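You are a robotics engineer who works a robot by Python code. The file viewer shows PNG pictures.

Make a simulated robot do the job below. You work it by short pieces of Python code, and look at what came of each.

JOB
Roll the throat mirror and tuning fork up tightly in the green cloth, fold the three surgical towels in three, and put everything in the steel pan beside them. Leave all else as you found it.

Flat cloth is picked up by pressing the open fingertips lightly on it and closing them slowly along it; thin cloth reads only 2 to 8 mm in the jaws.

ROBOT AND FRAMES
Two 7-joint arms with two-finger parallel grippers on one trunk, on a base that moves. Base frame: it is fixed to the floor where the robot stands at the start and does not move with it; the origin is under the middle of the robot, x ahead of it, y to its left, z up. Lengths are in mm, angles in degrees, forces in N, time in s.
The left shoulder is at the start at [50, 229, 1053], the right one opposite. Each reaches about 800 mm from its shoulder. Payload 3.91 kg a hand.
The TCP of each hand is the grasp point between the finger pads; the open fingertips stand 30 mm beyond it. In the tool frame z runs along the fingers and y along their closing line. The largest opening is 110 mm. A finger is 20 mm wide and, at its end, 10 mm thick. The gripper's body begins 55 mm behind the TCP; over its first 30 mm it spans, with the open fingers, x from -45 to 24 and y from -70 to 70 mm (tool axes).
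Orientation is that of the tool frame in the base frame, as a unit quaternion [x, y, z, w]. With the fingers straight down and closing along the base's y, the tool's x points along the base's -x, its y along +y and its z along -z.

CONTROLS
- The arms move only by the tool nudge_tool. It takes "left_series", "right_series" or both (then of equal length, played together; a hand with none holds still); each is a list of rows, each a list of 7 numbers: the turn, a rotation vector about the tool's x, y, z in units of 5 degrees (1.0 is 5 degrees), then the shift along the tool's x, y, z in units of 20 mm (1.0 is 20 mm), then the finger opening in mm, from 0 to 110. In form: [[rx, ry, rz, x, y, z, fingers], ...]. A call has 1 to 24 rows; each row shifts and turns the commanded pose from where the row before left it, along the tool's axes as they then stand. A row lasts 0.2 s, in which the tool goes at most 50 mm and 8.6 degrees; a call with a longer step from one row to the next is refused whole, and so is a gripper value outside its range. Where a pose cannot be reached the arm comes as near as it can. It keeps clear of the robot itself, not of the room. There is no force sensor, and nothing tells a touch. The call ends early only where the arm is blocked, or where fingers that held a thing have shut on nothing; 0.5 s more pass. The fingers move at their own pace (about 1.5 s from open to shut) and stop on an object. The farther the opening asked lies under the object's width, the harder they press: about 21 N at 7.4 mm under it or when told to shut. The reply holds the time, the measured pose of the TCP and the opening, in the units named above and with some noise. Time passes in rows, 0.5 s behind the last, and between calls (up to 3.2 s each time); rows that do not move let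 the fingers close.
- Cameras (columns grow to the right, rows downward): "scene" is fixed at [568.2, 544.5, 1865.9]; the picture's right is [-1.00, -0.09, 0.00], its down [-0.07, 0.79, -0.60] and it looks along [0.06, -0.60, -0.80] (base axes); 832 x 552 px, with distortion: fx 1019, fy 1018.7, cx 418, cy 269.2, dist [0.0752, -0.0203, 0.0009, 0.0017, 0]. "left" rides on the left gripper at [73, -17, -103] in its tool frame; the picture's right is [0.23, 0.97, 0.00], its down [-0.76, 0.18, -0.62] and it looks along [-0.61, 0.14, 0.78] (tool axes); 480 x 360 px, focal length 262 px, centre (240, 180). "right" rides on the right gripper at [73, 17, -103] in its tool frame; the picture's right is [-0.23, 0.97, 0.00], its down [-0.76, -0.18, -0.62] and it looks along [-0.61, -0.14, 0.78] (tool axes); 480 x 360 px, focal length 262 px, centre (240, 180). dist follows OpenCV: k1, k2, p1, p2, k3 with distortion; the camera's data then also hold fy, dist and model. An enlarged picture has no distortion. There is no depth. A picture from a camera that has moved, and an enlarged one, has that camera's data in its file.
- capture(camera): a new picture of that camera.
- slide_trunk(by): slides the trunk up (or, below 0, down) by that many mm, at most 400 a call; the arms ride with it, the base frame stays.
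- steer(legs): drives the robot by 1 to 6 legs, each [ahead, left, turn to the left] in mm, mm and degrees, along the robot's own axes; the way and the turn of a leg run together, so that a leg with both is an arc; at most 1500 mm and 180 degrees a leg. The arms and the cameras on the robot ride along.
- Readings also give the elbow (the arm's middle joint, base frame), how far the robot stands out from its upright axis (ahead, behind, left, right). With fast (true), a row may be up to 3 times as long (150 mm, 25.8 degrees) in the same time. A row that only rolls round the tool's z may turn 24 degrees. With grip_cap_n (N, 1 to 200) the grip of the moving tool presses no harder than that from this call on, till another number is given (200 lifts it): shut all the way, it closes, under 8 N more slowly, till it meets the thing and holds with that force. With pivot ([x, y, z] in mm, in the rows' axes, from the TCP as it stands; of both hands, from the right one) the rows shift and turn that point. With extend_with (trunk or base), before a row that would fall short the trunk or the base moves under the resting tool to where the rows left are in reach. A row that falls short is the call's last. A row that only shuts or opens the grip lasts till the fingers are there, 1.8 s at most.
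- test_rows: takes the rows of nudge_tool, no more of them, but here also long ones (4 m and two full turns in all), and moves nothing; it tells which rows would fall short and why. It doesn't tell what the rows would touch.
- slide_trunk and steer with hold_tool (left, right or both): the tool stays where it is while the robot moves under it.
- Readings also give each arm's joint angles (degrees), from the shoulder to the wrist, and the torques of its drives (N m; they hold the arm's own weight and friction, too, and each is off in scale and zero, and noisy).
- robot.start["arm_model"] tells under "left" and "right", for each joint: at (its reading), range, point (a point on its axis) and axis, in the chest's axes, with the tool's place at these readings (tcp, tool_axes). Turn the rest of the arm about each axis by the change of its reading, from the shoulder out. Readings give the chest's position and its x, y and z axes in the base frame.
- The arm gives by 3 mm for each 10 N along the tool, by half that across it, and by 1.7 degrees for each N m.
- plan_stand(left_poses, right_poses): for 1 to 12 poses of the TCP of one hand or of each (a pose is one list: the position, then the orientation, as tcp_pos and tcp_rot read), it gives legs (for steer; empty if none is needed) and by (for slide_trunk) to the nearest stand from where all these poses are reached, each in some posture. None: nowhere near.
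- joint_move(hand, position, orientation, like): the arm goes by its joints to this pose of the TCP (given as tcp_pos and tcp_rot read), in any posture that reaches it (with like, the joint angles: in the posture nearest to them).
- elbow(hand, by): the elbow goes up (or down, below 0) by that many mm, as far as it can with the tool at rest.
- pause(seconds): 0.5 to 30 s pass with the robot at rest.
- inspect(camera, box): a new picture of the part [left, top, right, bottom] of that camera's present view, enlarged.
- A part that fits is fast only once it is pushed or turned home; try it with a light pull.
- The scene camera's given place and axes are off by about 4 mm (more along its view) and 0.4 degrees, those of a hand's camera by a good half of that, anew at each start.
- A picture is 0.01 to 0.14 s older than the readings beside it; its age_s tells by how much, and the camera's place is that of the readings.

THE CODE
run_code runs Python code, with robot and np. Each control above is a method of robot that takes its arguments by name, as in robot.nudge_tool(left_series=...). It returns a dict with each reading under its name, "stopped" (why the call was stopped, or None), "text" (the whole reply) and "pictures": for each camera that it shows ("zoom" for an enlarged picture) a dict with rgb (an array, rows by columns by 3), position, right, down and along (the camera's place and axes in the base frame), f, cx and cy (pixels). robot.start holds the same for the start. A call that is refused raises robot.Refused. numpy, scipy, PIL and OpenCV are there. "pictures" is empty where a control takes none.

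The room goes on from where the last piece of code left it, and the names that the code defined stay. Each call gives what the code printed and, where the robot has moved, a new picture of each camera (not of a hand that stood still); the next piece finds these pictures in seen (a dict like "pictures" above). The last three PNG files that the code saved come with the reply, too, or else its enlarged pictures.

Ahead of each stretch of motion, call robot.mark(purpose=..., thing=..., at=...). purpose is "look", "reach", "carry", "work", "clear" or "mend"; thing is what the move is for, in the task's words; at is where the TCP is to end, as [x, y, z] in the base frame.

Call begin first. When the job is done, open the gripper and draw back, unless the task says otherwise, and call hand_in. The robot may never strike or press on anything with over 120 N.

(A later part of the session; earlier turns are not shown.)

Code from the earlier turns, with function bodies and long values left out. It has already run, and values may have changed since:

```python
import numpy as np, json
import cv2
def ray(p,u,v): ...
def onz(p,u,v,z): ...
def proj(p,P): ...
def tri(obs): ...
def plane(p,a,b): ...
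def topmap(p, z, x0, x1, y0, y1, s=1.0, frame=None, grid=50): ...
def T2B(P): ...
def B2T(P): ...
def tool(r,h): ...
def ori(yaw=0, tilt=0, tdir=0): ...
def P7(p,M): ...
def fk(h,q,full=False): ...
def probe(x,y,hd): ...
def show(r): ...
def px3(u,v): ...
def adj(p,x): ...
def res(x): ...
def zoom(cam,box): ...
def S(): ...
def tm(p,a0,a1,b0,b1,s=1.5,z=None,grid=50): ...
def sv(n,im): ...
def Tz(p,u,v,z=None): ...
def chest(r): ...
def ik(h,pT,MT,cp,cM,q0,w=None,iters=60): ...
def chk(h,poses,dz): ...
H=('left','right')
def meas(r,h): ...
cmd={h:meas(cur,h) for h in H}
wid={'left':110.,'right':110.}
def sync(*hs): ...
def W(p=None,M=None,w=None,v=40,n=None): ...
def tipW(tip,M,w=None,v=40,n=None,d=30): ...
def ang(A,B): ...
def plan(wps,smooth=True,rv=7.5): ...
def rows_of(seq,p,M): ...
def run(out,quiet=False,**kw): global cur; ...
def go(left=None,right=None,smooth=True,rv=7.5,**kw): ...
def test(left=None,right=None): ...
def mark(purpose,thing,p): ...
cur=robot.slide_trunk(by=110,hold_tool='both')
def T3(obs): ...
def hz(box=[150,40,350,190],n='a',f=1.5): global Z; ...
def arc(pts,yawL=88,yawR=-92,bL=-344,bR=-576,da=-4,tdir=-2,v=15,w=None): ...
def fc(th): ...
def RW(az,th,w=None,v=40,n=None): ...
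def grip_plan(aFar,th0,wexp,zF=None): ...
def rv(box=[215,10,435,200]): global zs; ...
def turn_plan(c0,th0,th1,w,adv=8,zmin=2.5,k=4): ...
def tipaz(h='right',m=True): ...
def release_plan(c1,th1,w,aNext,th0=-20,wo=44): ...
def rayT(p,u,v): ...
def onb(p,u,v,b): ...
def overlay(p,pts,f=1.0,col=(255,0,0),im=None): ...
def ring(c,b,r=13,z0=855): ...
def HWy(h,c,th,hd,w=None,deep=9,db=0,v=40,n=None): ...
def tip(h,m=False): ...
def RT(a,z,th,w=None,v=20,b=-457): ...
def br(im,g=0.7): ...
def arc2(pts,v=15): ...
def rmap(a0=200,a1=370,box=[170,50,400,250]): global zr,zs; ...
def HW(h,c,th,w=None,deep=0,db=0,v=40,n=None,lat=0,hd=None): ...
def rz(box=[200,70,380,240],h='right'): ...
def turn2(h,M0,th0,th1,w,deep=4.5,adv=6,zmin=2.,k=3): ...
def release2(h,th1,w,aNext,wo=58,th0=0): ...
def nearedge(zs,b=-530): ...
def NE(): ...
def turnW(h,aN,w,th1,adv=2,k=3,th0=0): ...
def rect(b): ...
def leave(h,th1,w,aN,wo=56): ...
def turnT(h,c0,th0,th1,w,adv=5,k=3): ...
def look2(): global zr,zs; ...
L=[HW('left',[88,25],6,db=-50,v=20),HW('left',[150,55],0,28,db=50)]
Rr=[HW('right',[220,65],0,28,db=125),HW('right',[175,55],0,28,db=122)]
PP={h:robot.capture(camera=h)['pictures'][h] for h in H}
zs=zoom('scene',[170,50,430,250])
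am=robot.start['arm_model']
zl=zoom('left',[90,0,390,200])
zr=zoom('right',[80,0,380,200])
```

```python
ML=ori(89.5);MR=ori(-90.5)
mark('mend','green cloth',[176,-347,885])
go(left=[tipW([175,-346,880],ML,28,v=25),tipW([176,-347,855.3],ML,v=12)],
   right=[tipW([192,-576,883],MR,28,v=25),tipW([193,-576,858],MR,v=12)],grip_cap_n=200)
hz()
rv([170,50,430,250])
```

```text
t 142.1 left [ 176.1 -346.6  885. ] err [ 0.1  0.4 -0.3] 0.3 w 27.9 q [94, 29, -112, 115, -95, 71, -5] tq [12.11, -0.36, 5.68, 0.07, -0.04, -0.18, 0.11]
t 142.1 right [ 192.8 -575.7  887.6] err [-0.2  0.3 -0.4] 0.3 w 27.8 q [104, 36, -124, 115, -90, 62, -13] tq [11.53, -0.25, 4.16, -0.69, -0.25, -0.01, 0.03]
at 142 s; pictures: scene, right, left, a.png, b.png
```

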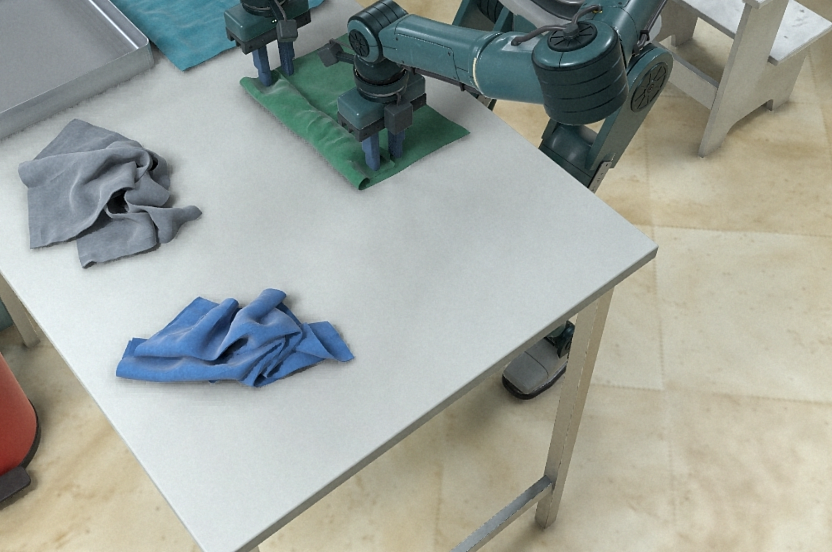

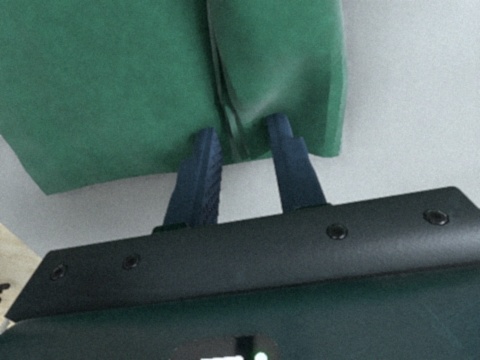

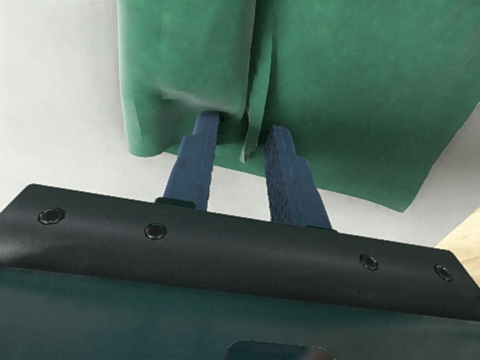

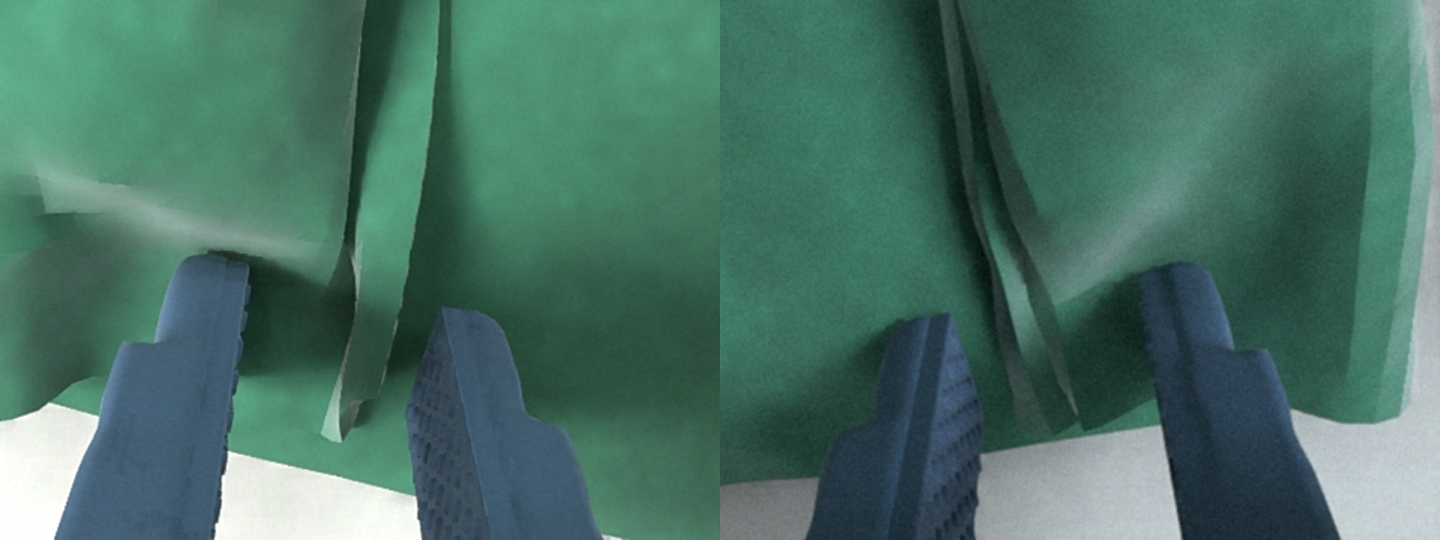

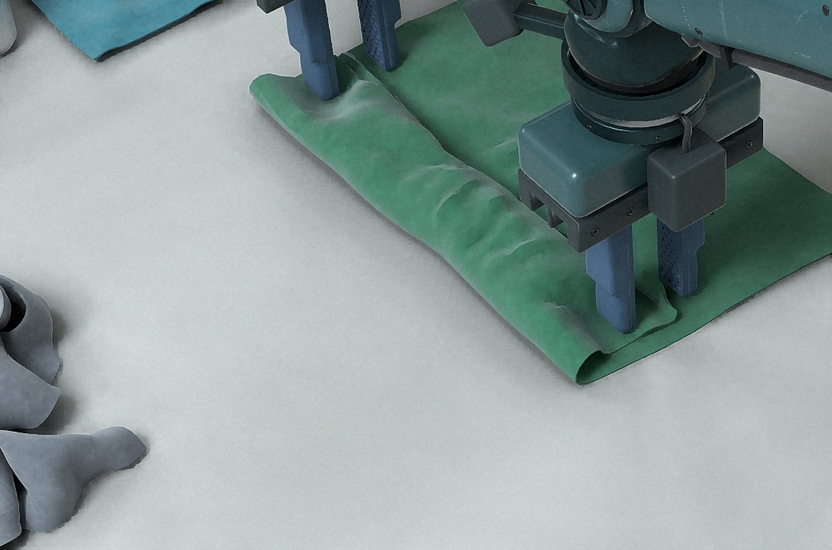

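```python
print(cur['t'],tip('left').round(1),tip('right').round(1),wid)
mark('mend','green cloth',[190,-347,915])
go(left=[tipW([177,-347,855.3],ML,16,n=2),tipW([178,-347,855.3],ML,0,n=1),W(n=1)],
   right=[tipW([193.5,-576,858],MR,16,n=2),tipW([194,-576,858],MR,0,n=1),W(n=1)],grip_cap_n=200)
go(left=[tipW([182,-347,872],ML,v=9),tipW([193,-347,890],ML,v=12)],
   right=[tipW([197,-576,874],MR,v=9),tipW([205,-576,892],MR,v=12)])
hz([100,0,380,210],f=1.5)
rv([170,50,430,250])
```

```text
142.1 [ 176.  -347.   855.3] [ 193. -576.  858.] {'left': 28, 'right': 28}
t 143.9 left [ 177.9 -346.9  885.7] err [-0.1  0.1  0.4] 0.4 w 2.5 q [94, 29, -112, 114, -95, 71, -5] tq [12.1, -1.29, 5.37, -0.09, -0.12, -0.14, 0.13]
t 143.9 right [ 193.6 -575.4  887.7] err [-0.4  0.6 -0.3] 0.4 w 2.3 q [104, 36, -124, 115, -90, 62, -13] tq [11.45, -0.47, 4.56, -0.11, -0.21, 0.06, 0.14]
t 145.2 left [ 193.5 -346.7  920. ] err [0.5 0.3 0. ] 0.2 w 2.1 q [97, 30, -108, 113, -90, 74, -9] tq [12.78, -1.49, 5.96, -0.31, -0.05, -0.13, 0.14]
t 145.2 right [ 204.7 -575.7  921.6] err [-0.3  0.3 -0.4] 0.3 w 2.3 q [107, 36, -121, 114, -85, 66, -17] tq [11.58, -1.22, 4.55, -0.34, -0.26, 0.1, 0.12]
at 145 s; pictures: scene, right, left, a.png, b.png
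```

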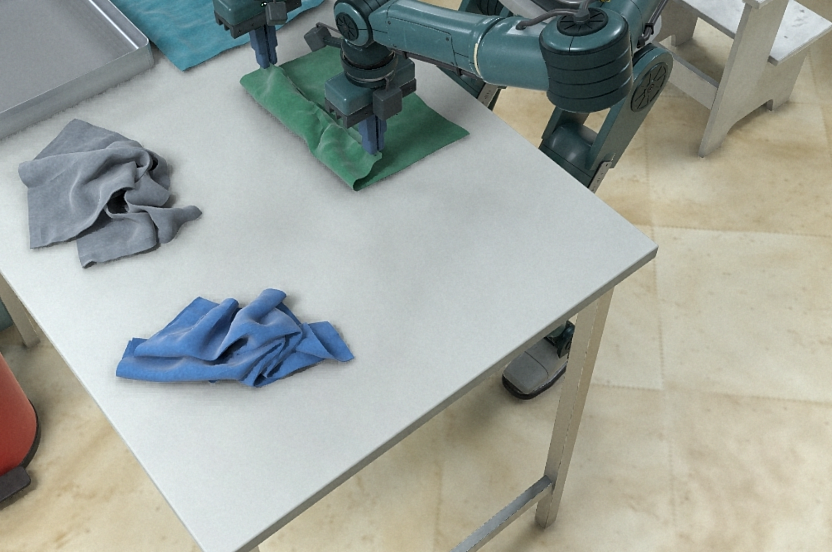

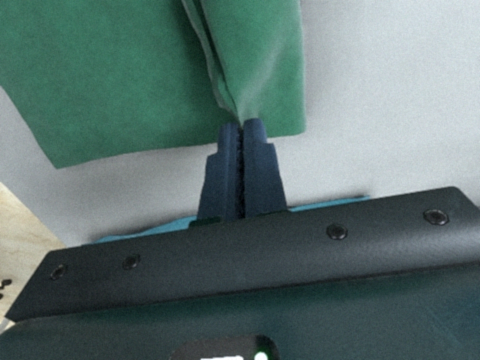

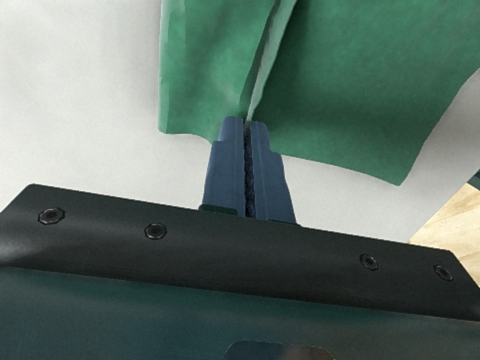

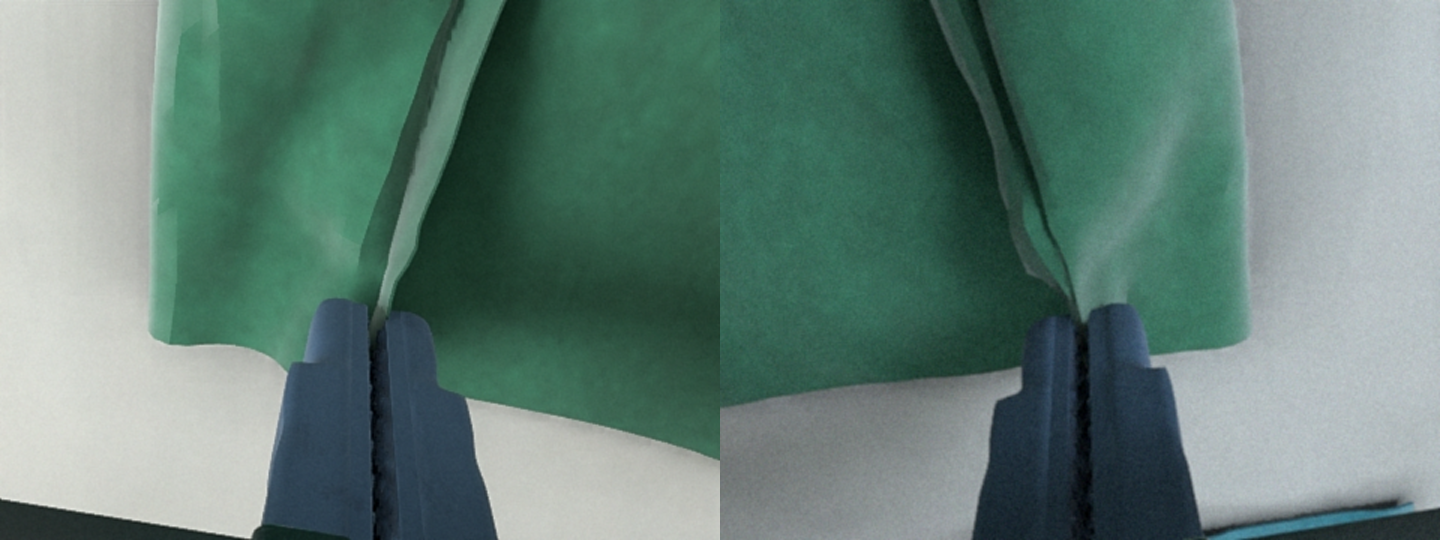

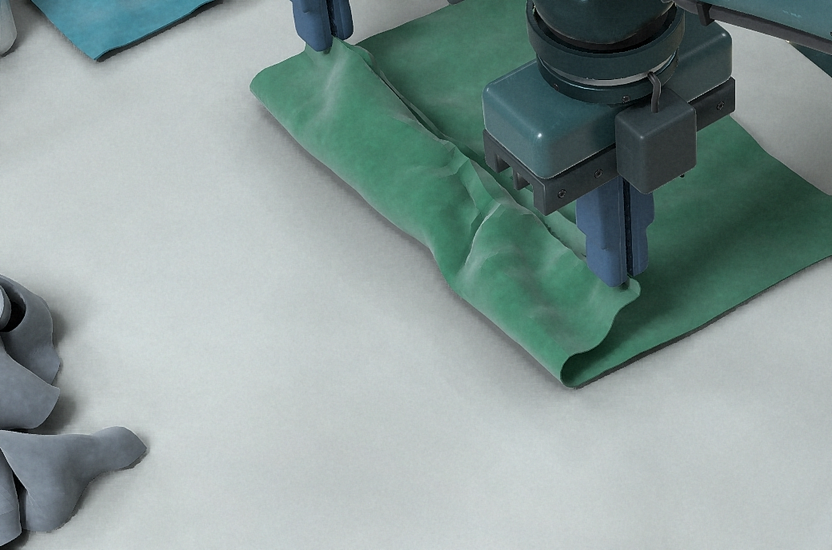

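```python
mark('mend','green cloth',[255,-344,945])
go(left=[tipW([215,-345,912],ML,v=14),tipW([250,-344,918],ML,v=14)],
   right=[tipW([222,-578,914],MR,v=14),tipW([254,-579,920],MR,v=14)])
hz([60,0,420,260],f=1.5)
rv([170,50,430,250])
```

```text
t 146.9 left [ 250.1 -344.1  947.8] err [ 0.1 -0.1 -0.2] 0.3 w 2.2 q [99, 28, -105, 101, -85, 78, -20] tq [14.07, -0.76, 6.27, -0.5, -0.14, -0.23, 0.17]
t 146.9 right [ 253.2 -578.8  950.3] err [-0.8  0.2  0.3] 0.3 w 2.3 q [109, 34, -118, 104, -78, 70, -27] tq [12.52, -0.17, 4.65, -1.26, -0.34, 0.0, 0.02]
at 147 s; pictures: scene, right, left, a.png, b.png
```

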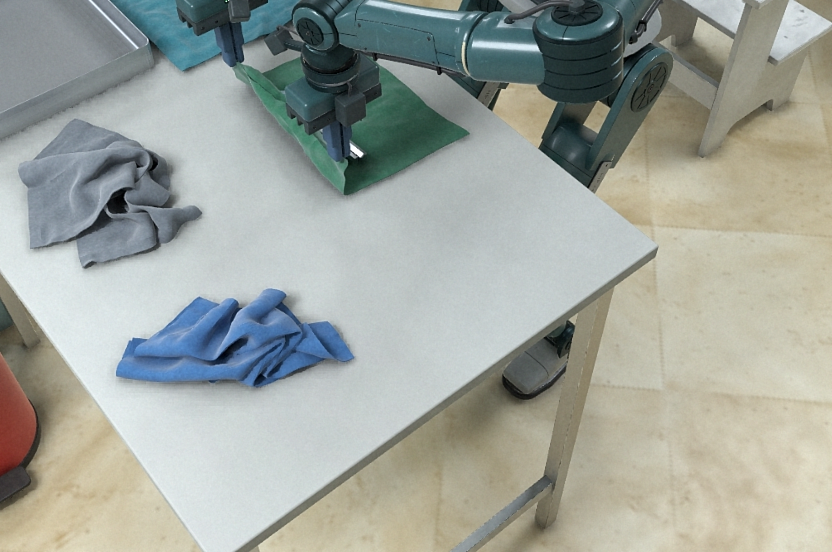

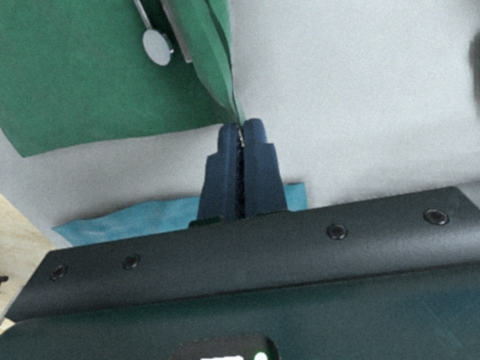

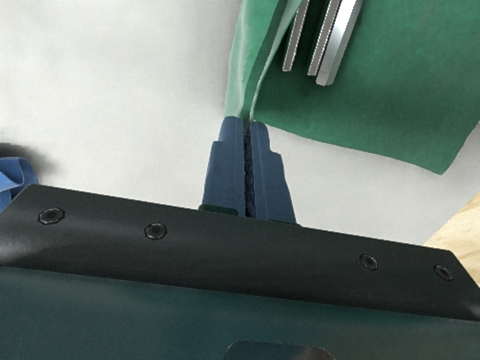

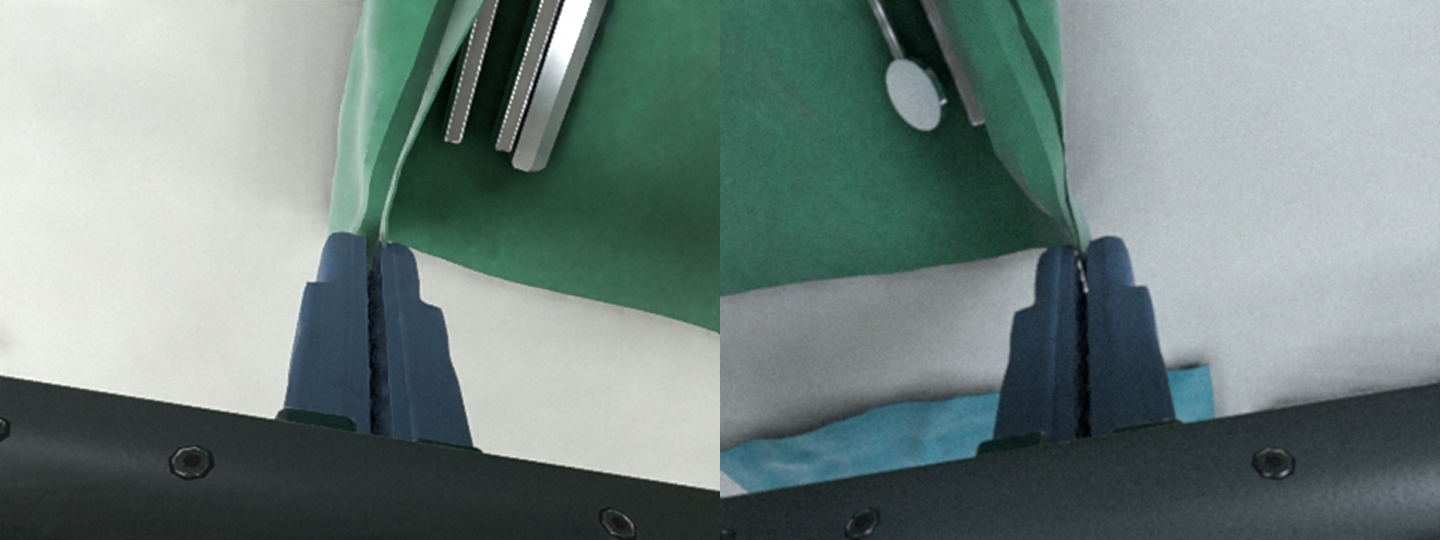

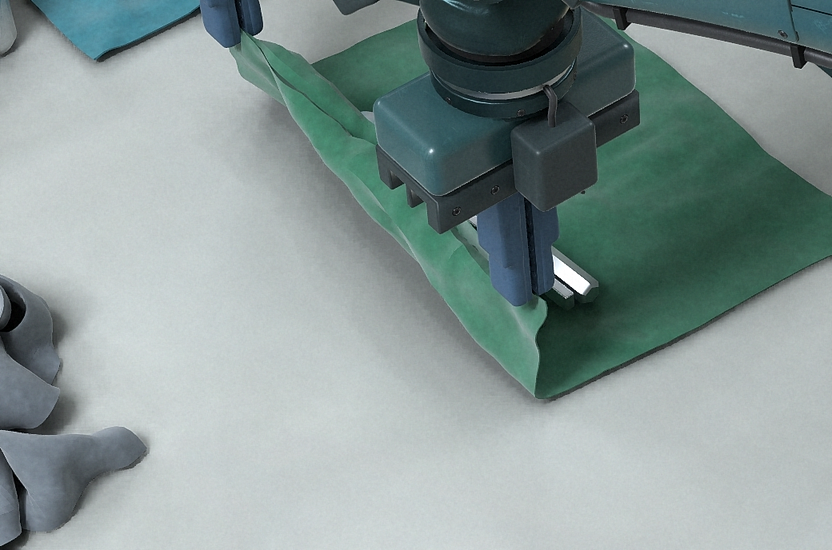

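```python
mark('mend','green cloth',[311,-345,888])
go(left=[tipW([283,-344,901],ML,v=16),tipW([303,-345,875],ML,v=14),tipW([311,-346,858],ML,v=10)],
   right=[tipW([287,-579,903],MR,v=16),tipW([307,-578,877],MR,v=14),tipW([315,-577,860.5],MR,v=10)])
hz([60,0,420,260],f=1.5)
rv([150,50,430,270])
```

```text
t 149.0 left [ 311.3 -345.8  887.8] err [ 0.3  0.2 -0.2] 0.3 w 2.2 q [92, 22, -108, 82, -86, 73, -30] tq [15.14, -0.47, 5.78, -0.32, -0.12, -0.24, 0.11]
t 149.0 right [ 315.  -577.1  890.7] err [ 0.  -0.1  0.2] 0.3 w 2.3 q [99, 27, -118, 85, -79, 66, -36] tq [14.15, 0.12, 4.63, -0.99, -0.36, 0.0, 0.13]
at 149 s; pictures: scene, right, left, a.png, b.png
```

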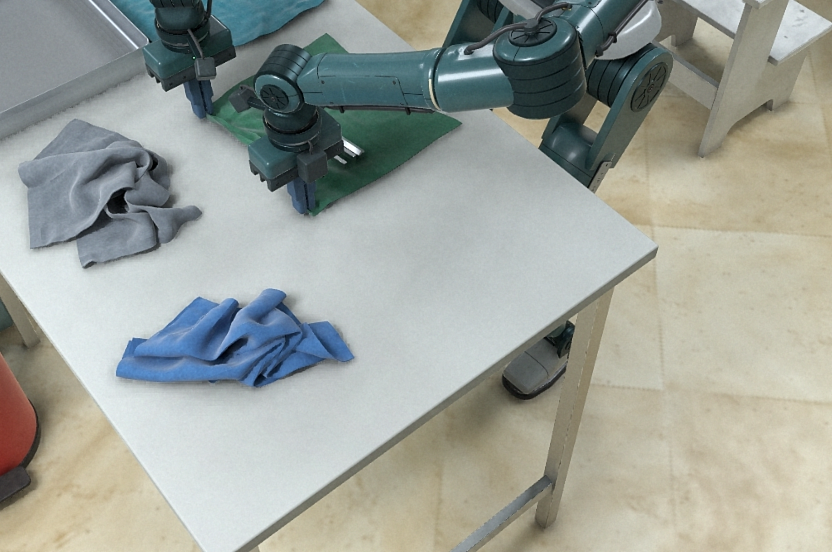

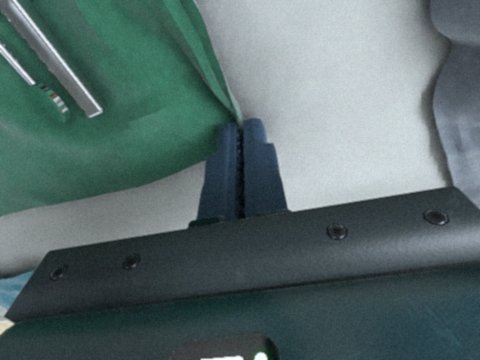

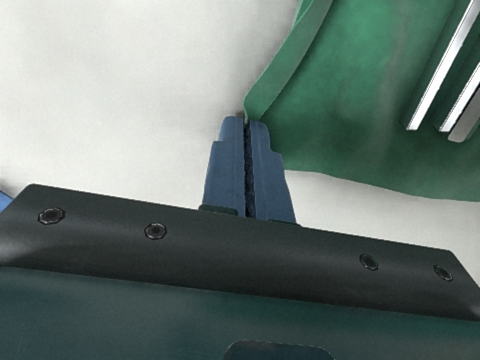

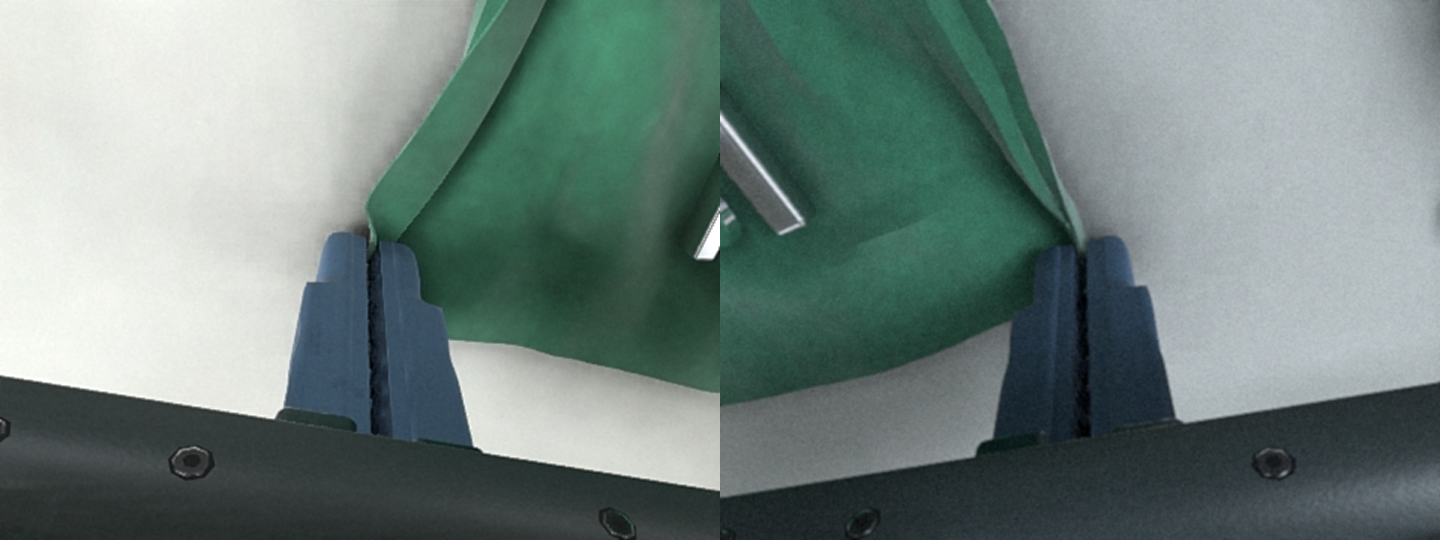

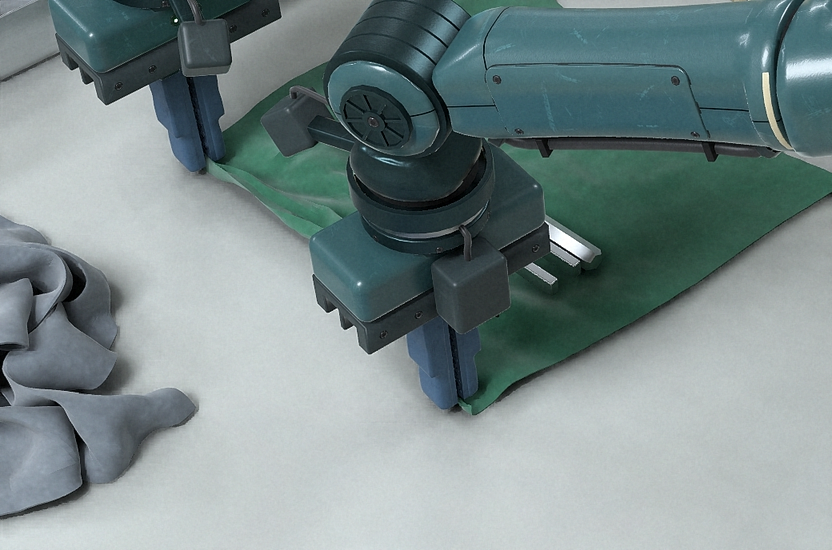

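```python
zl=robot.capture(camera='left')['pictures']['left'];zr=robot.capture(camera='right')['pictures']['right']
zs=zoom('scene',[180,10,490,230])
sv('a',np.hstack([tm(zl,150,350,-460,-310,3.5,grid=20,z=858),tm(zr,150,350,-610,-460,3.5,grid=20,z=858)]))
sv('c',tm(zs,30,350,-620,-290,2.6,grid=20,z=856))
```

```text
at 149 s; pictures: a.png, c.png
```

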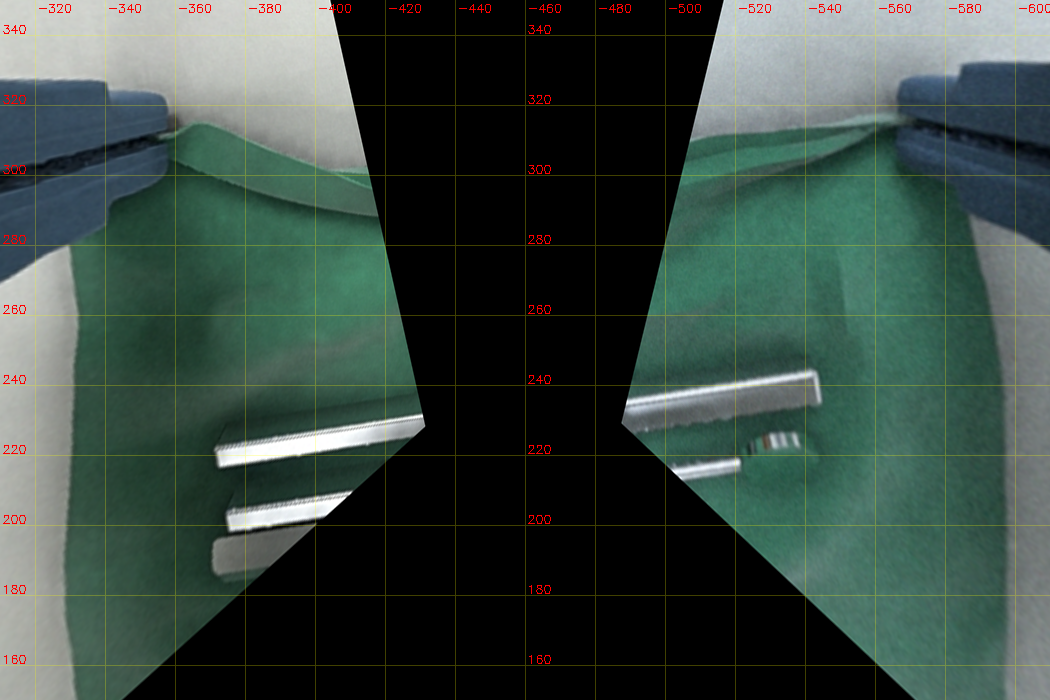

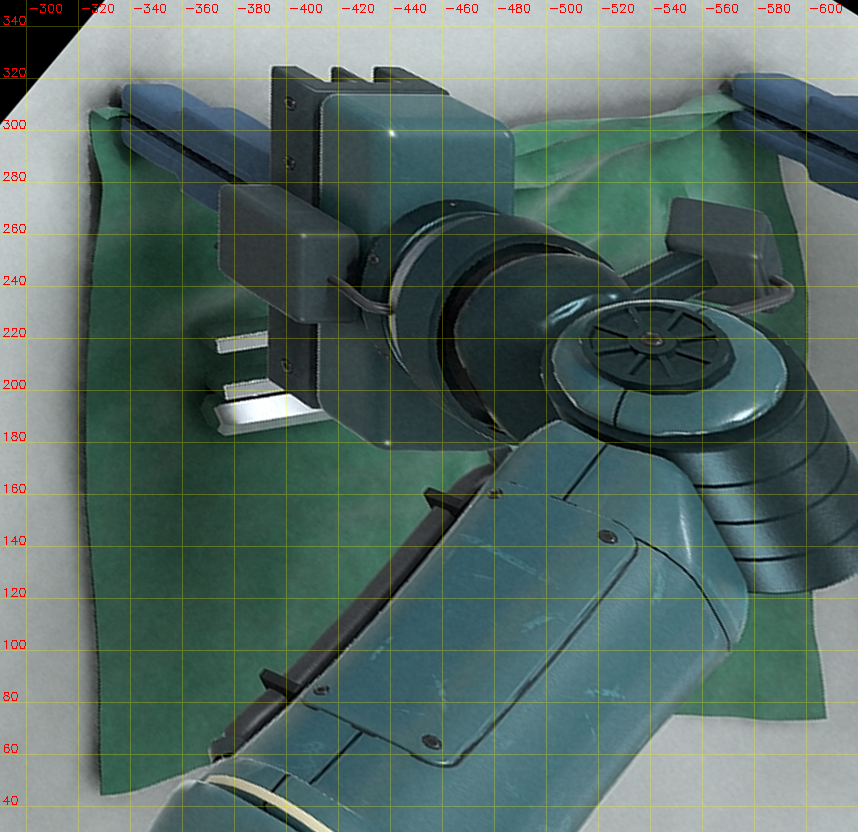

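```python
mark('clear','green cloth',[300,-335,950])
go(left=[tipW([317,-346,856],ML,18,n=2),tipW([345,-346,855.3],ML,v=10),tipW([345,-340,880],ML,v=20),tipW([300,-325,930],ML,28,v=30)],
   right=[tipW([321,-577,858.5],MR,18,n=2),tipW([349,-577,858],MR,v=10),tipW([347,-574,883],MR,v=20),tipW([290,-560,930],MR,28,v=30)])
zl=robot.capture(camera='left')['pictures']['left'];zr=robot.capture(camera='right')['pictures']['right']
zs=zoom('scene',[180,10,490,230])
sv('a',np.hstack([tm(zl,150,360,-470,-310,3.5,grid=20,z=858),tm(zr,150,360,-610,-420,3.5,grid=20,z=858)]))
sv('b',zs['rgb'])
```

```text
t 151.4 left [ 300.5 -324.6  960.1] err [0.5 0.4 0.1] 0.3 w 28.2 q [99, 28, -104, 89, -82, 80, -30] tq [14.5, -1.58, 6.2, -1.12, 0.11, -0.1, 0.07]
t 151.4 right [ 289.2 -560.5  960. ] err [-0.8 -0.5  0. ] 0.4 w 28.3 q [107, 29, -116, 94, -76, 72, -31] tq [13.08, -0.61, 5.31, -1.5, -0.13, 0.17, 0.04]
at 151 s; pictures: scene, right, left, a.png, b.png
```

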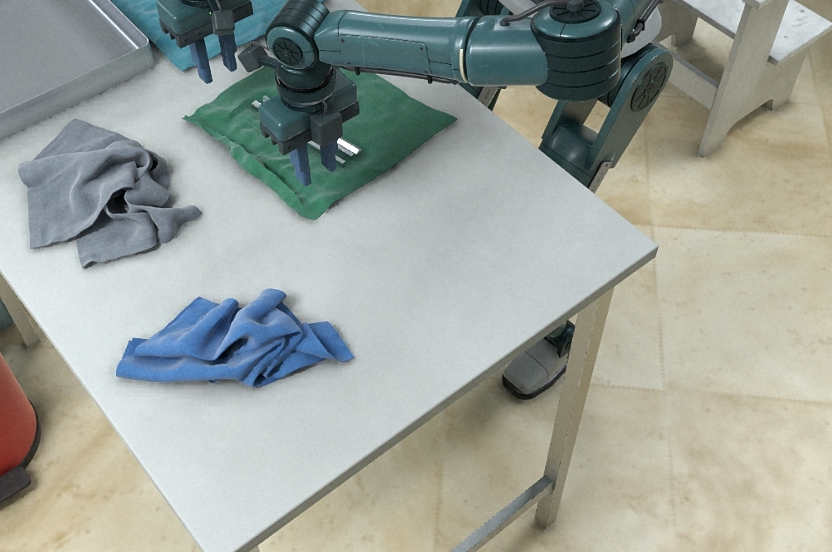

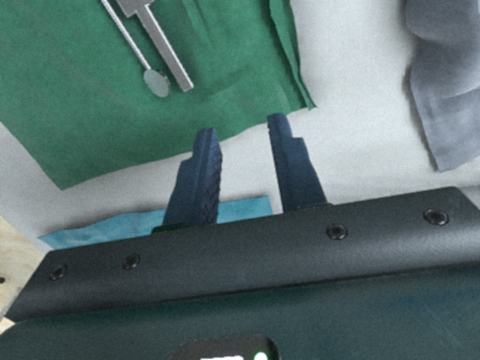

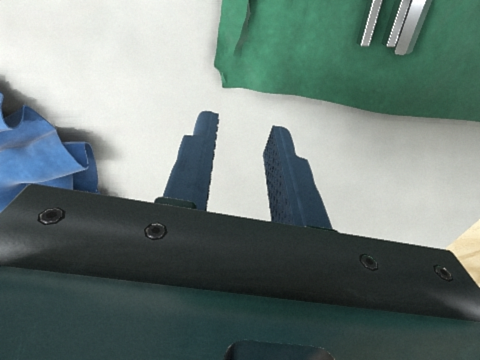

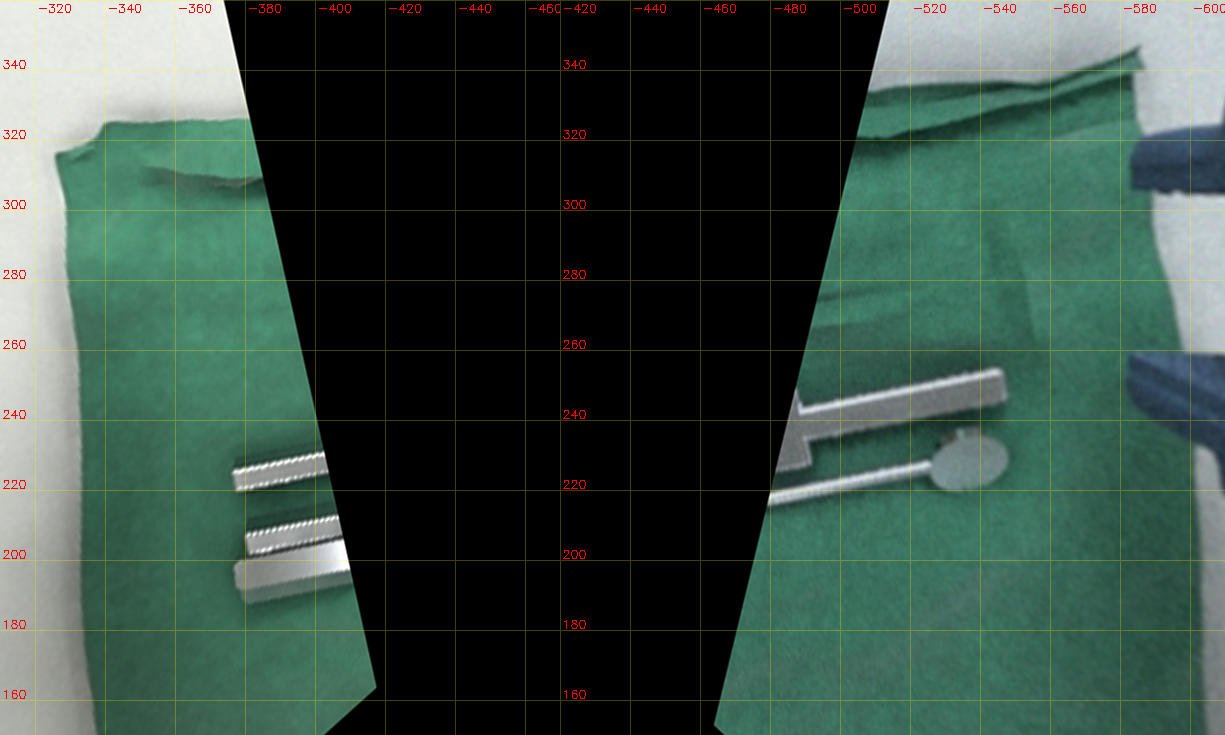

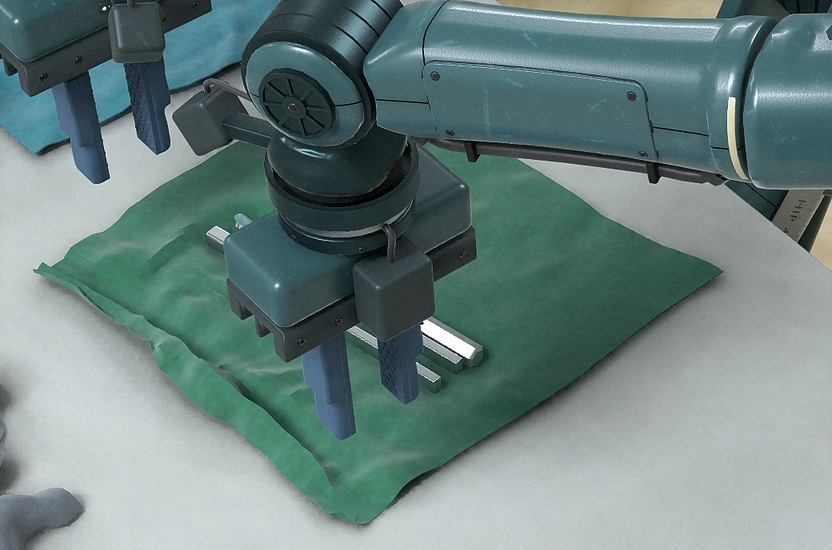

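```python
mark('reach','tuning fork',[242,-507,915])
MRf=ori(-78.5)
go(left=[tipW([270,-290,940],ori(95),v=30),tipW([235,-262,935],ori(100),v=30)],
   right=[tipW([258,-525,915],ori(-83),18,v=30),tipW([243,-507,885],MRf,16,v=18)])
zr=zoom('right',[120,0,360,180]);zs=zoom('scene',[180,10,490,230])
sv('a',np.hstack([tm(zr,190,290,-560,-450,7,grid=10,z=866),tm(zs,170,345,-500,-340,4,grid=20,z=865)]))
sv('b',zs['rgb']);sv('c',zr['rgb'])
```

```text
t 152.9 left [ 235.1 -261.7  964.5] err [ 0.1  0.3 -0.5] 0.3 w 28.2 q [103, 43, -107, 110, -84, 79, -15] tq [12.25, -2.18, 6.09, -1.06, 0.08, -0.07, 0.08]
t 152.9 right [ 242.8 -506.4  914.8] err [-0.2  0.6 -0.2] 0.3 w 15.3 q [103, 23, -117, 100, -82, 67, -29] tq [12.68, 0.08, 4.77, -0.58, -0.3, 0.02, 0.12]
at 153 s; pictures: scene, right, left, a.png, b.png, c.png
```

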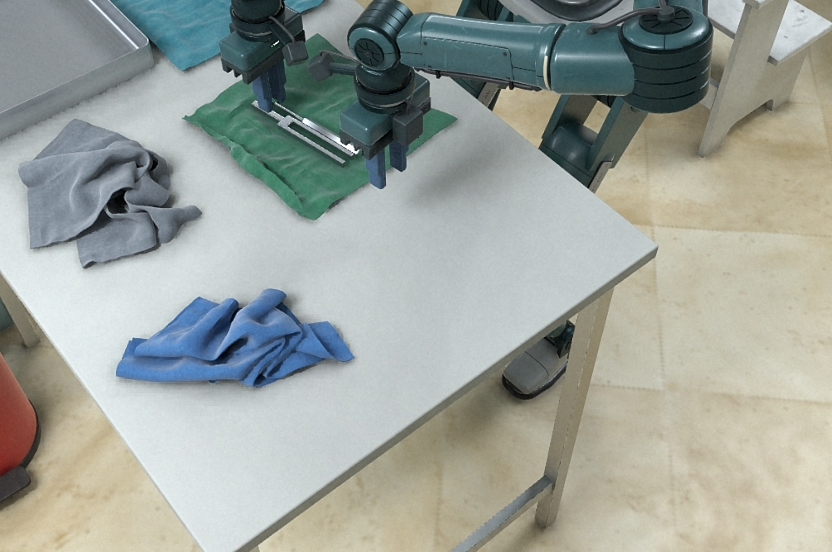

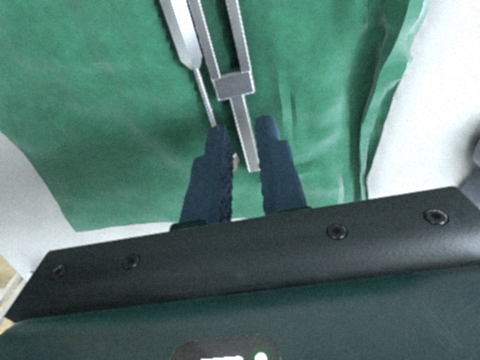

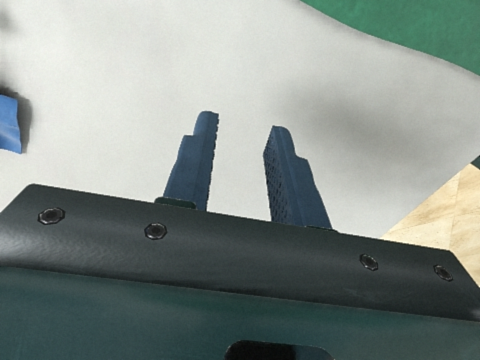

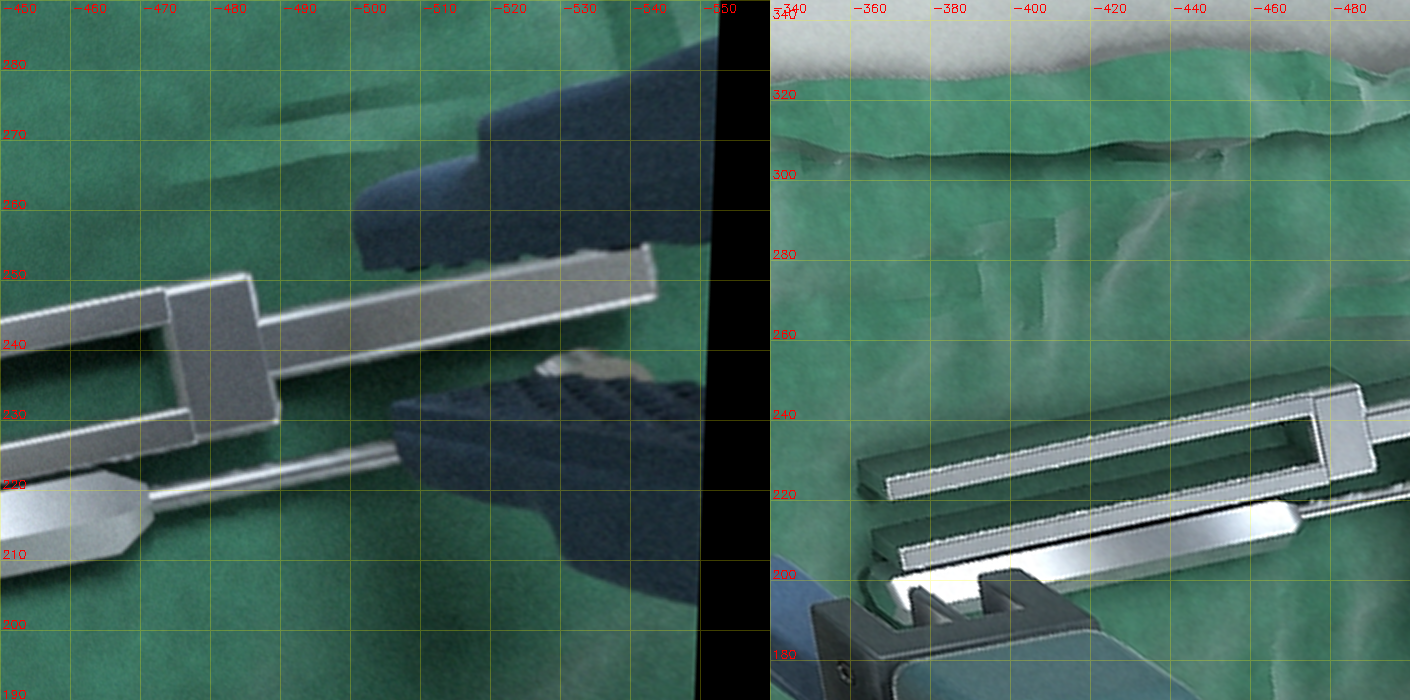

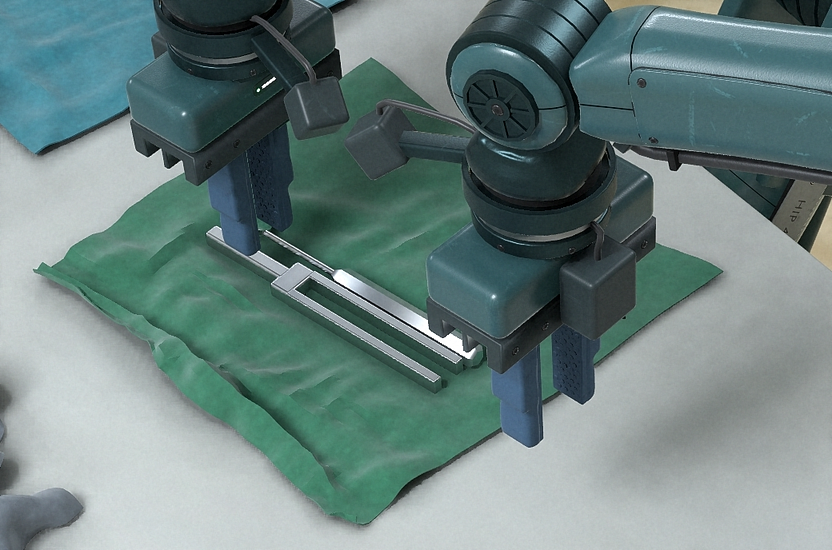

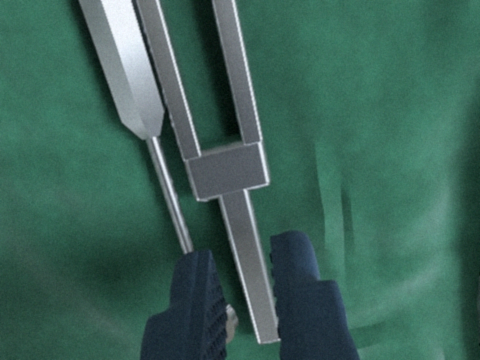

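```python
sv('a',tm(zr,220,270,-530,-480,14,grid=5,z=886))
print(tip('right',True), meas(cur,'right')[1].round(3), B2T(zr['position']))
```

```text
[ 242.98297803 -506.47895214  884.8004803 ] [[-0.198  0.98   0.005]
 [ 0.98   0.198 -0.002]
 [-0.003  0.005 -1.   ]] [ 243.38615408 -429.35523754 1017.6       ]
at 153 s; pictures: a.png
```

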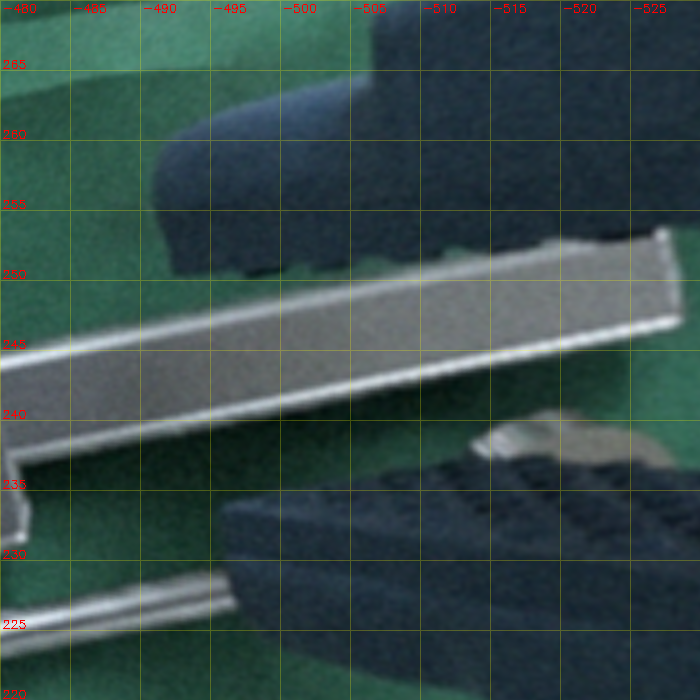

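```python
mark('reach','tuning fork',[241.5,-504,888])
MRf=ori(-79)
go(right=[tipW([244.2,-503.6,871],MRf,v=12),tipW([244.2,-503.6,857.8],MRf,v=7)])
z1=zoom('right',[170,60,310,165])
if abs((meas(cur,'right')[0]-cmd['right'][0])[2])<1:
    go(right=[tipW([241.6,-504.1,857.8],MRf,0,n=2),W(n=1)],grip_cap_n=40)
z2=zoom('right',[170,60,310,165]);sv('a',np.hstack([z1['rgb'],z2['rgb']]))
```

```text
t 154.0 right [ 244.5 -503.6  887.1] err [ 0.3 -0.  -0.7] 0.3 w 15.3 q [101, 21, -119, 98, -83, 64, -28] tq [12.85, -0.37, 4.53, -0.9, -0.26, 0.03, 0.07]
t 154.8 right [ 242.1 -504.4  887.2] err [ 0.5 -0.3 -0.6] 0.3 w 9.2 q [101, 21, -119, 99, -84, 64, -27] tq [12.68, 0.34, 4.66, -0.54, -0.27, -0.01, 0.1]
at 155 s; pictures: scene, right, a.png
```

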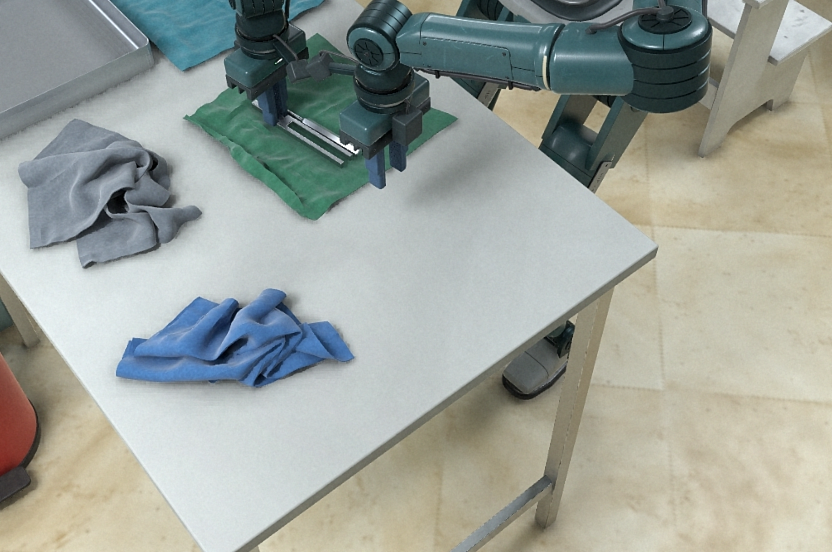

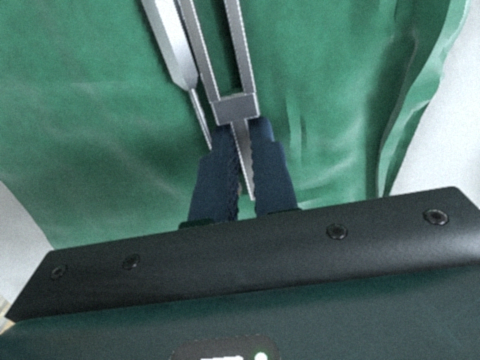

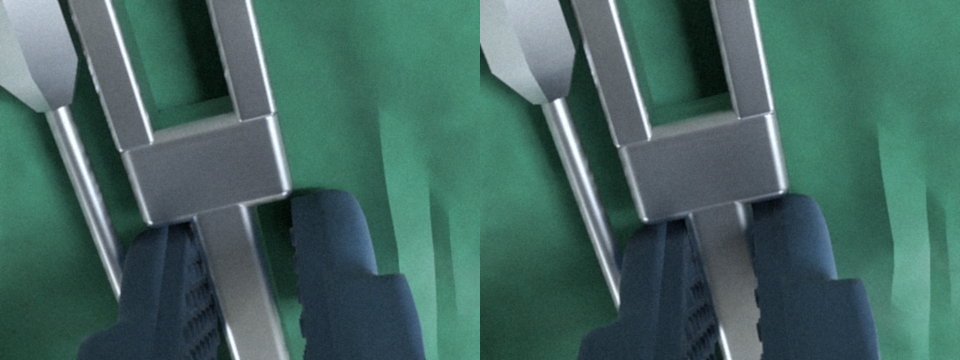

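```python
mark('carry','tuning fork',[262.5,-506,888])
MR4=ori(-86)
go(right=[tipW([243,-504,867],MRf,v=9),tipW([254,-505,870],ori(-83),v=9),tipW([262.5,-506,865],MR4,v=9),tipW([262.5,-506,858],MR4,v=7)])
zr=zoom('right',[120,0,360,180]);zs=zoom('scene',[180,10,490,230])
sv('a',tm(zs,170,355,-600,-310,4,grid=20,z=863));sv('c',zr['rgb'])
```

```text
t 156.6 right [ 262.8 -506.2  887.5] err [ 0.3 -0.2 -0.5] 0.3 w 9.2 q [100, 20, -119, 94, -82, 64, -25] tq [13.55, 0.6, 4.84, -0.69, -0.29, -0.01, 0.11]
at 157 s; pictures: scene, right, a.png, c.png
```

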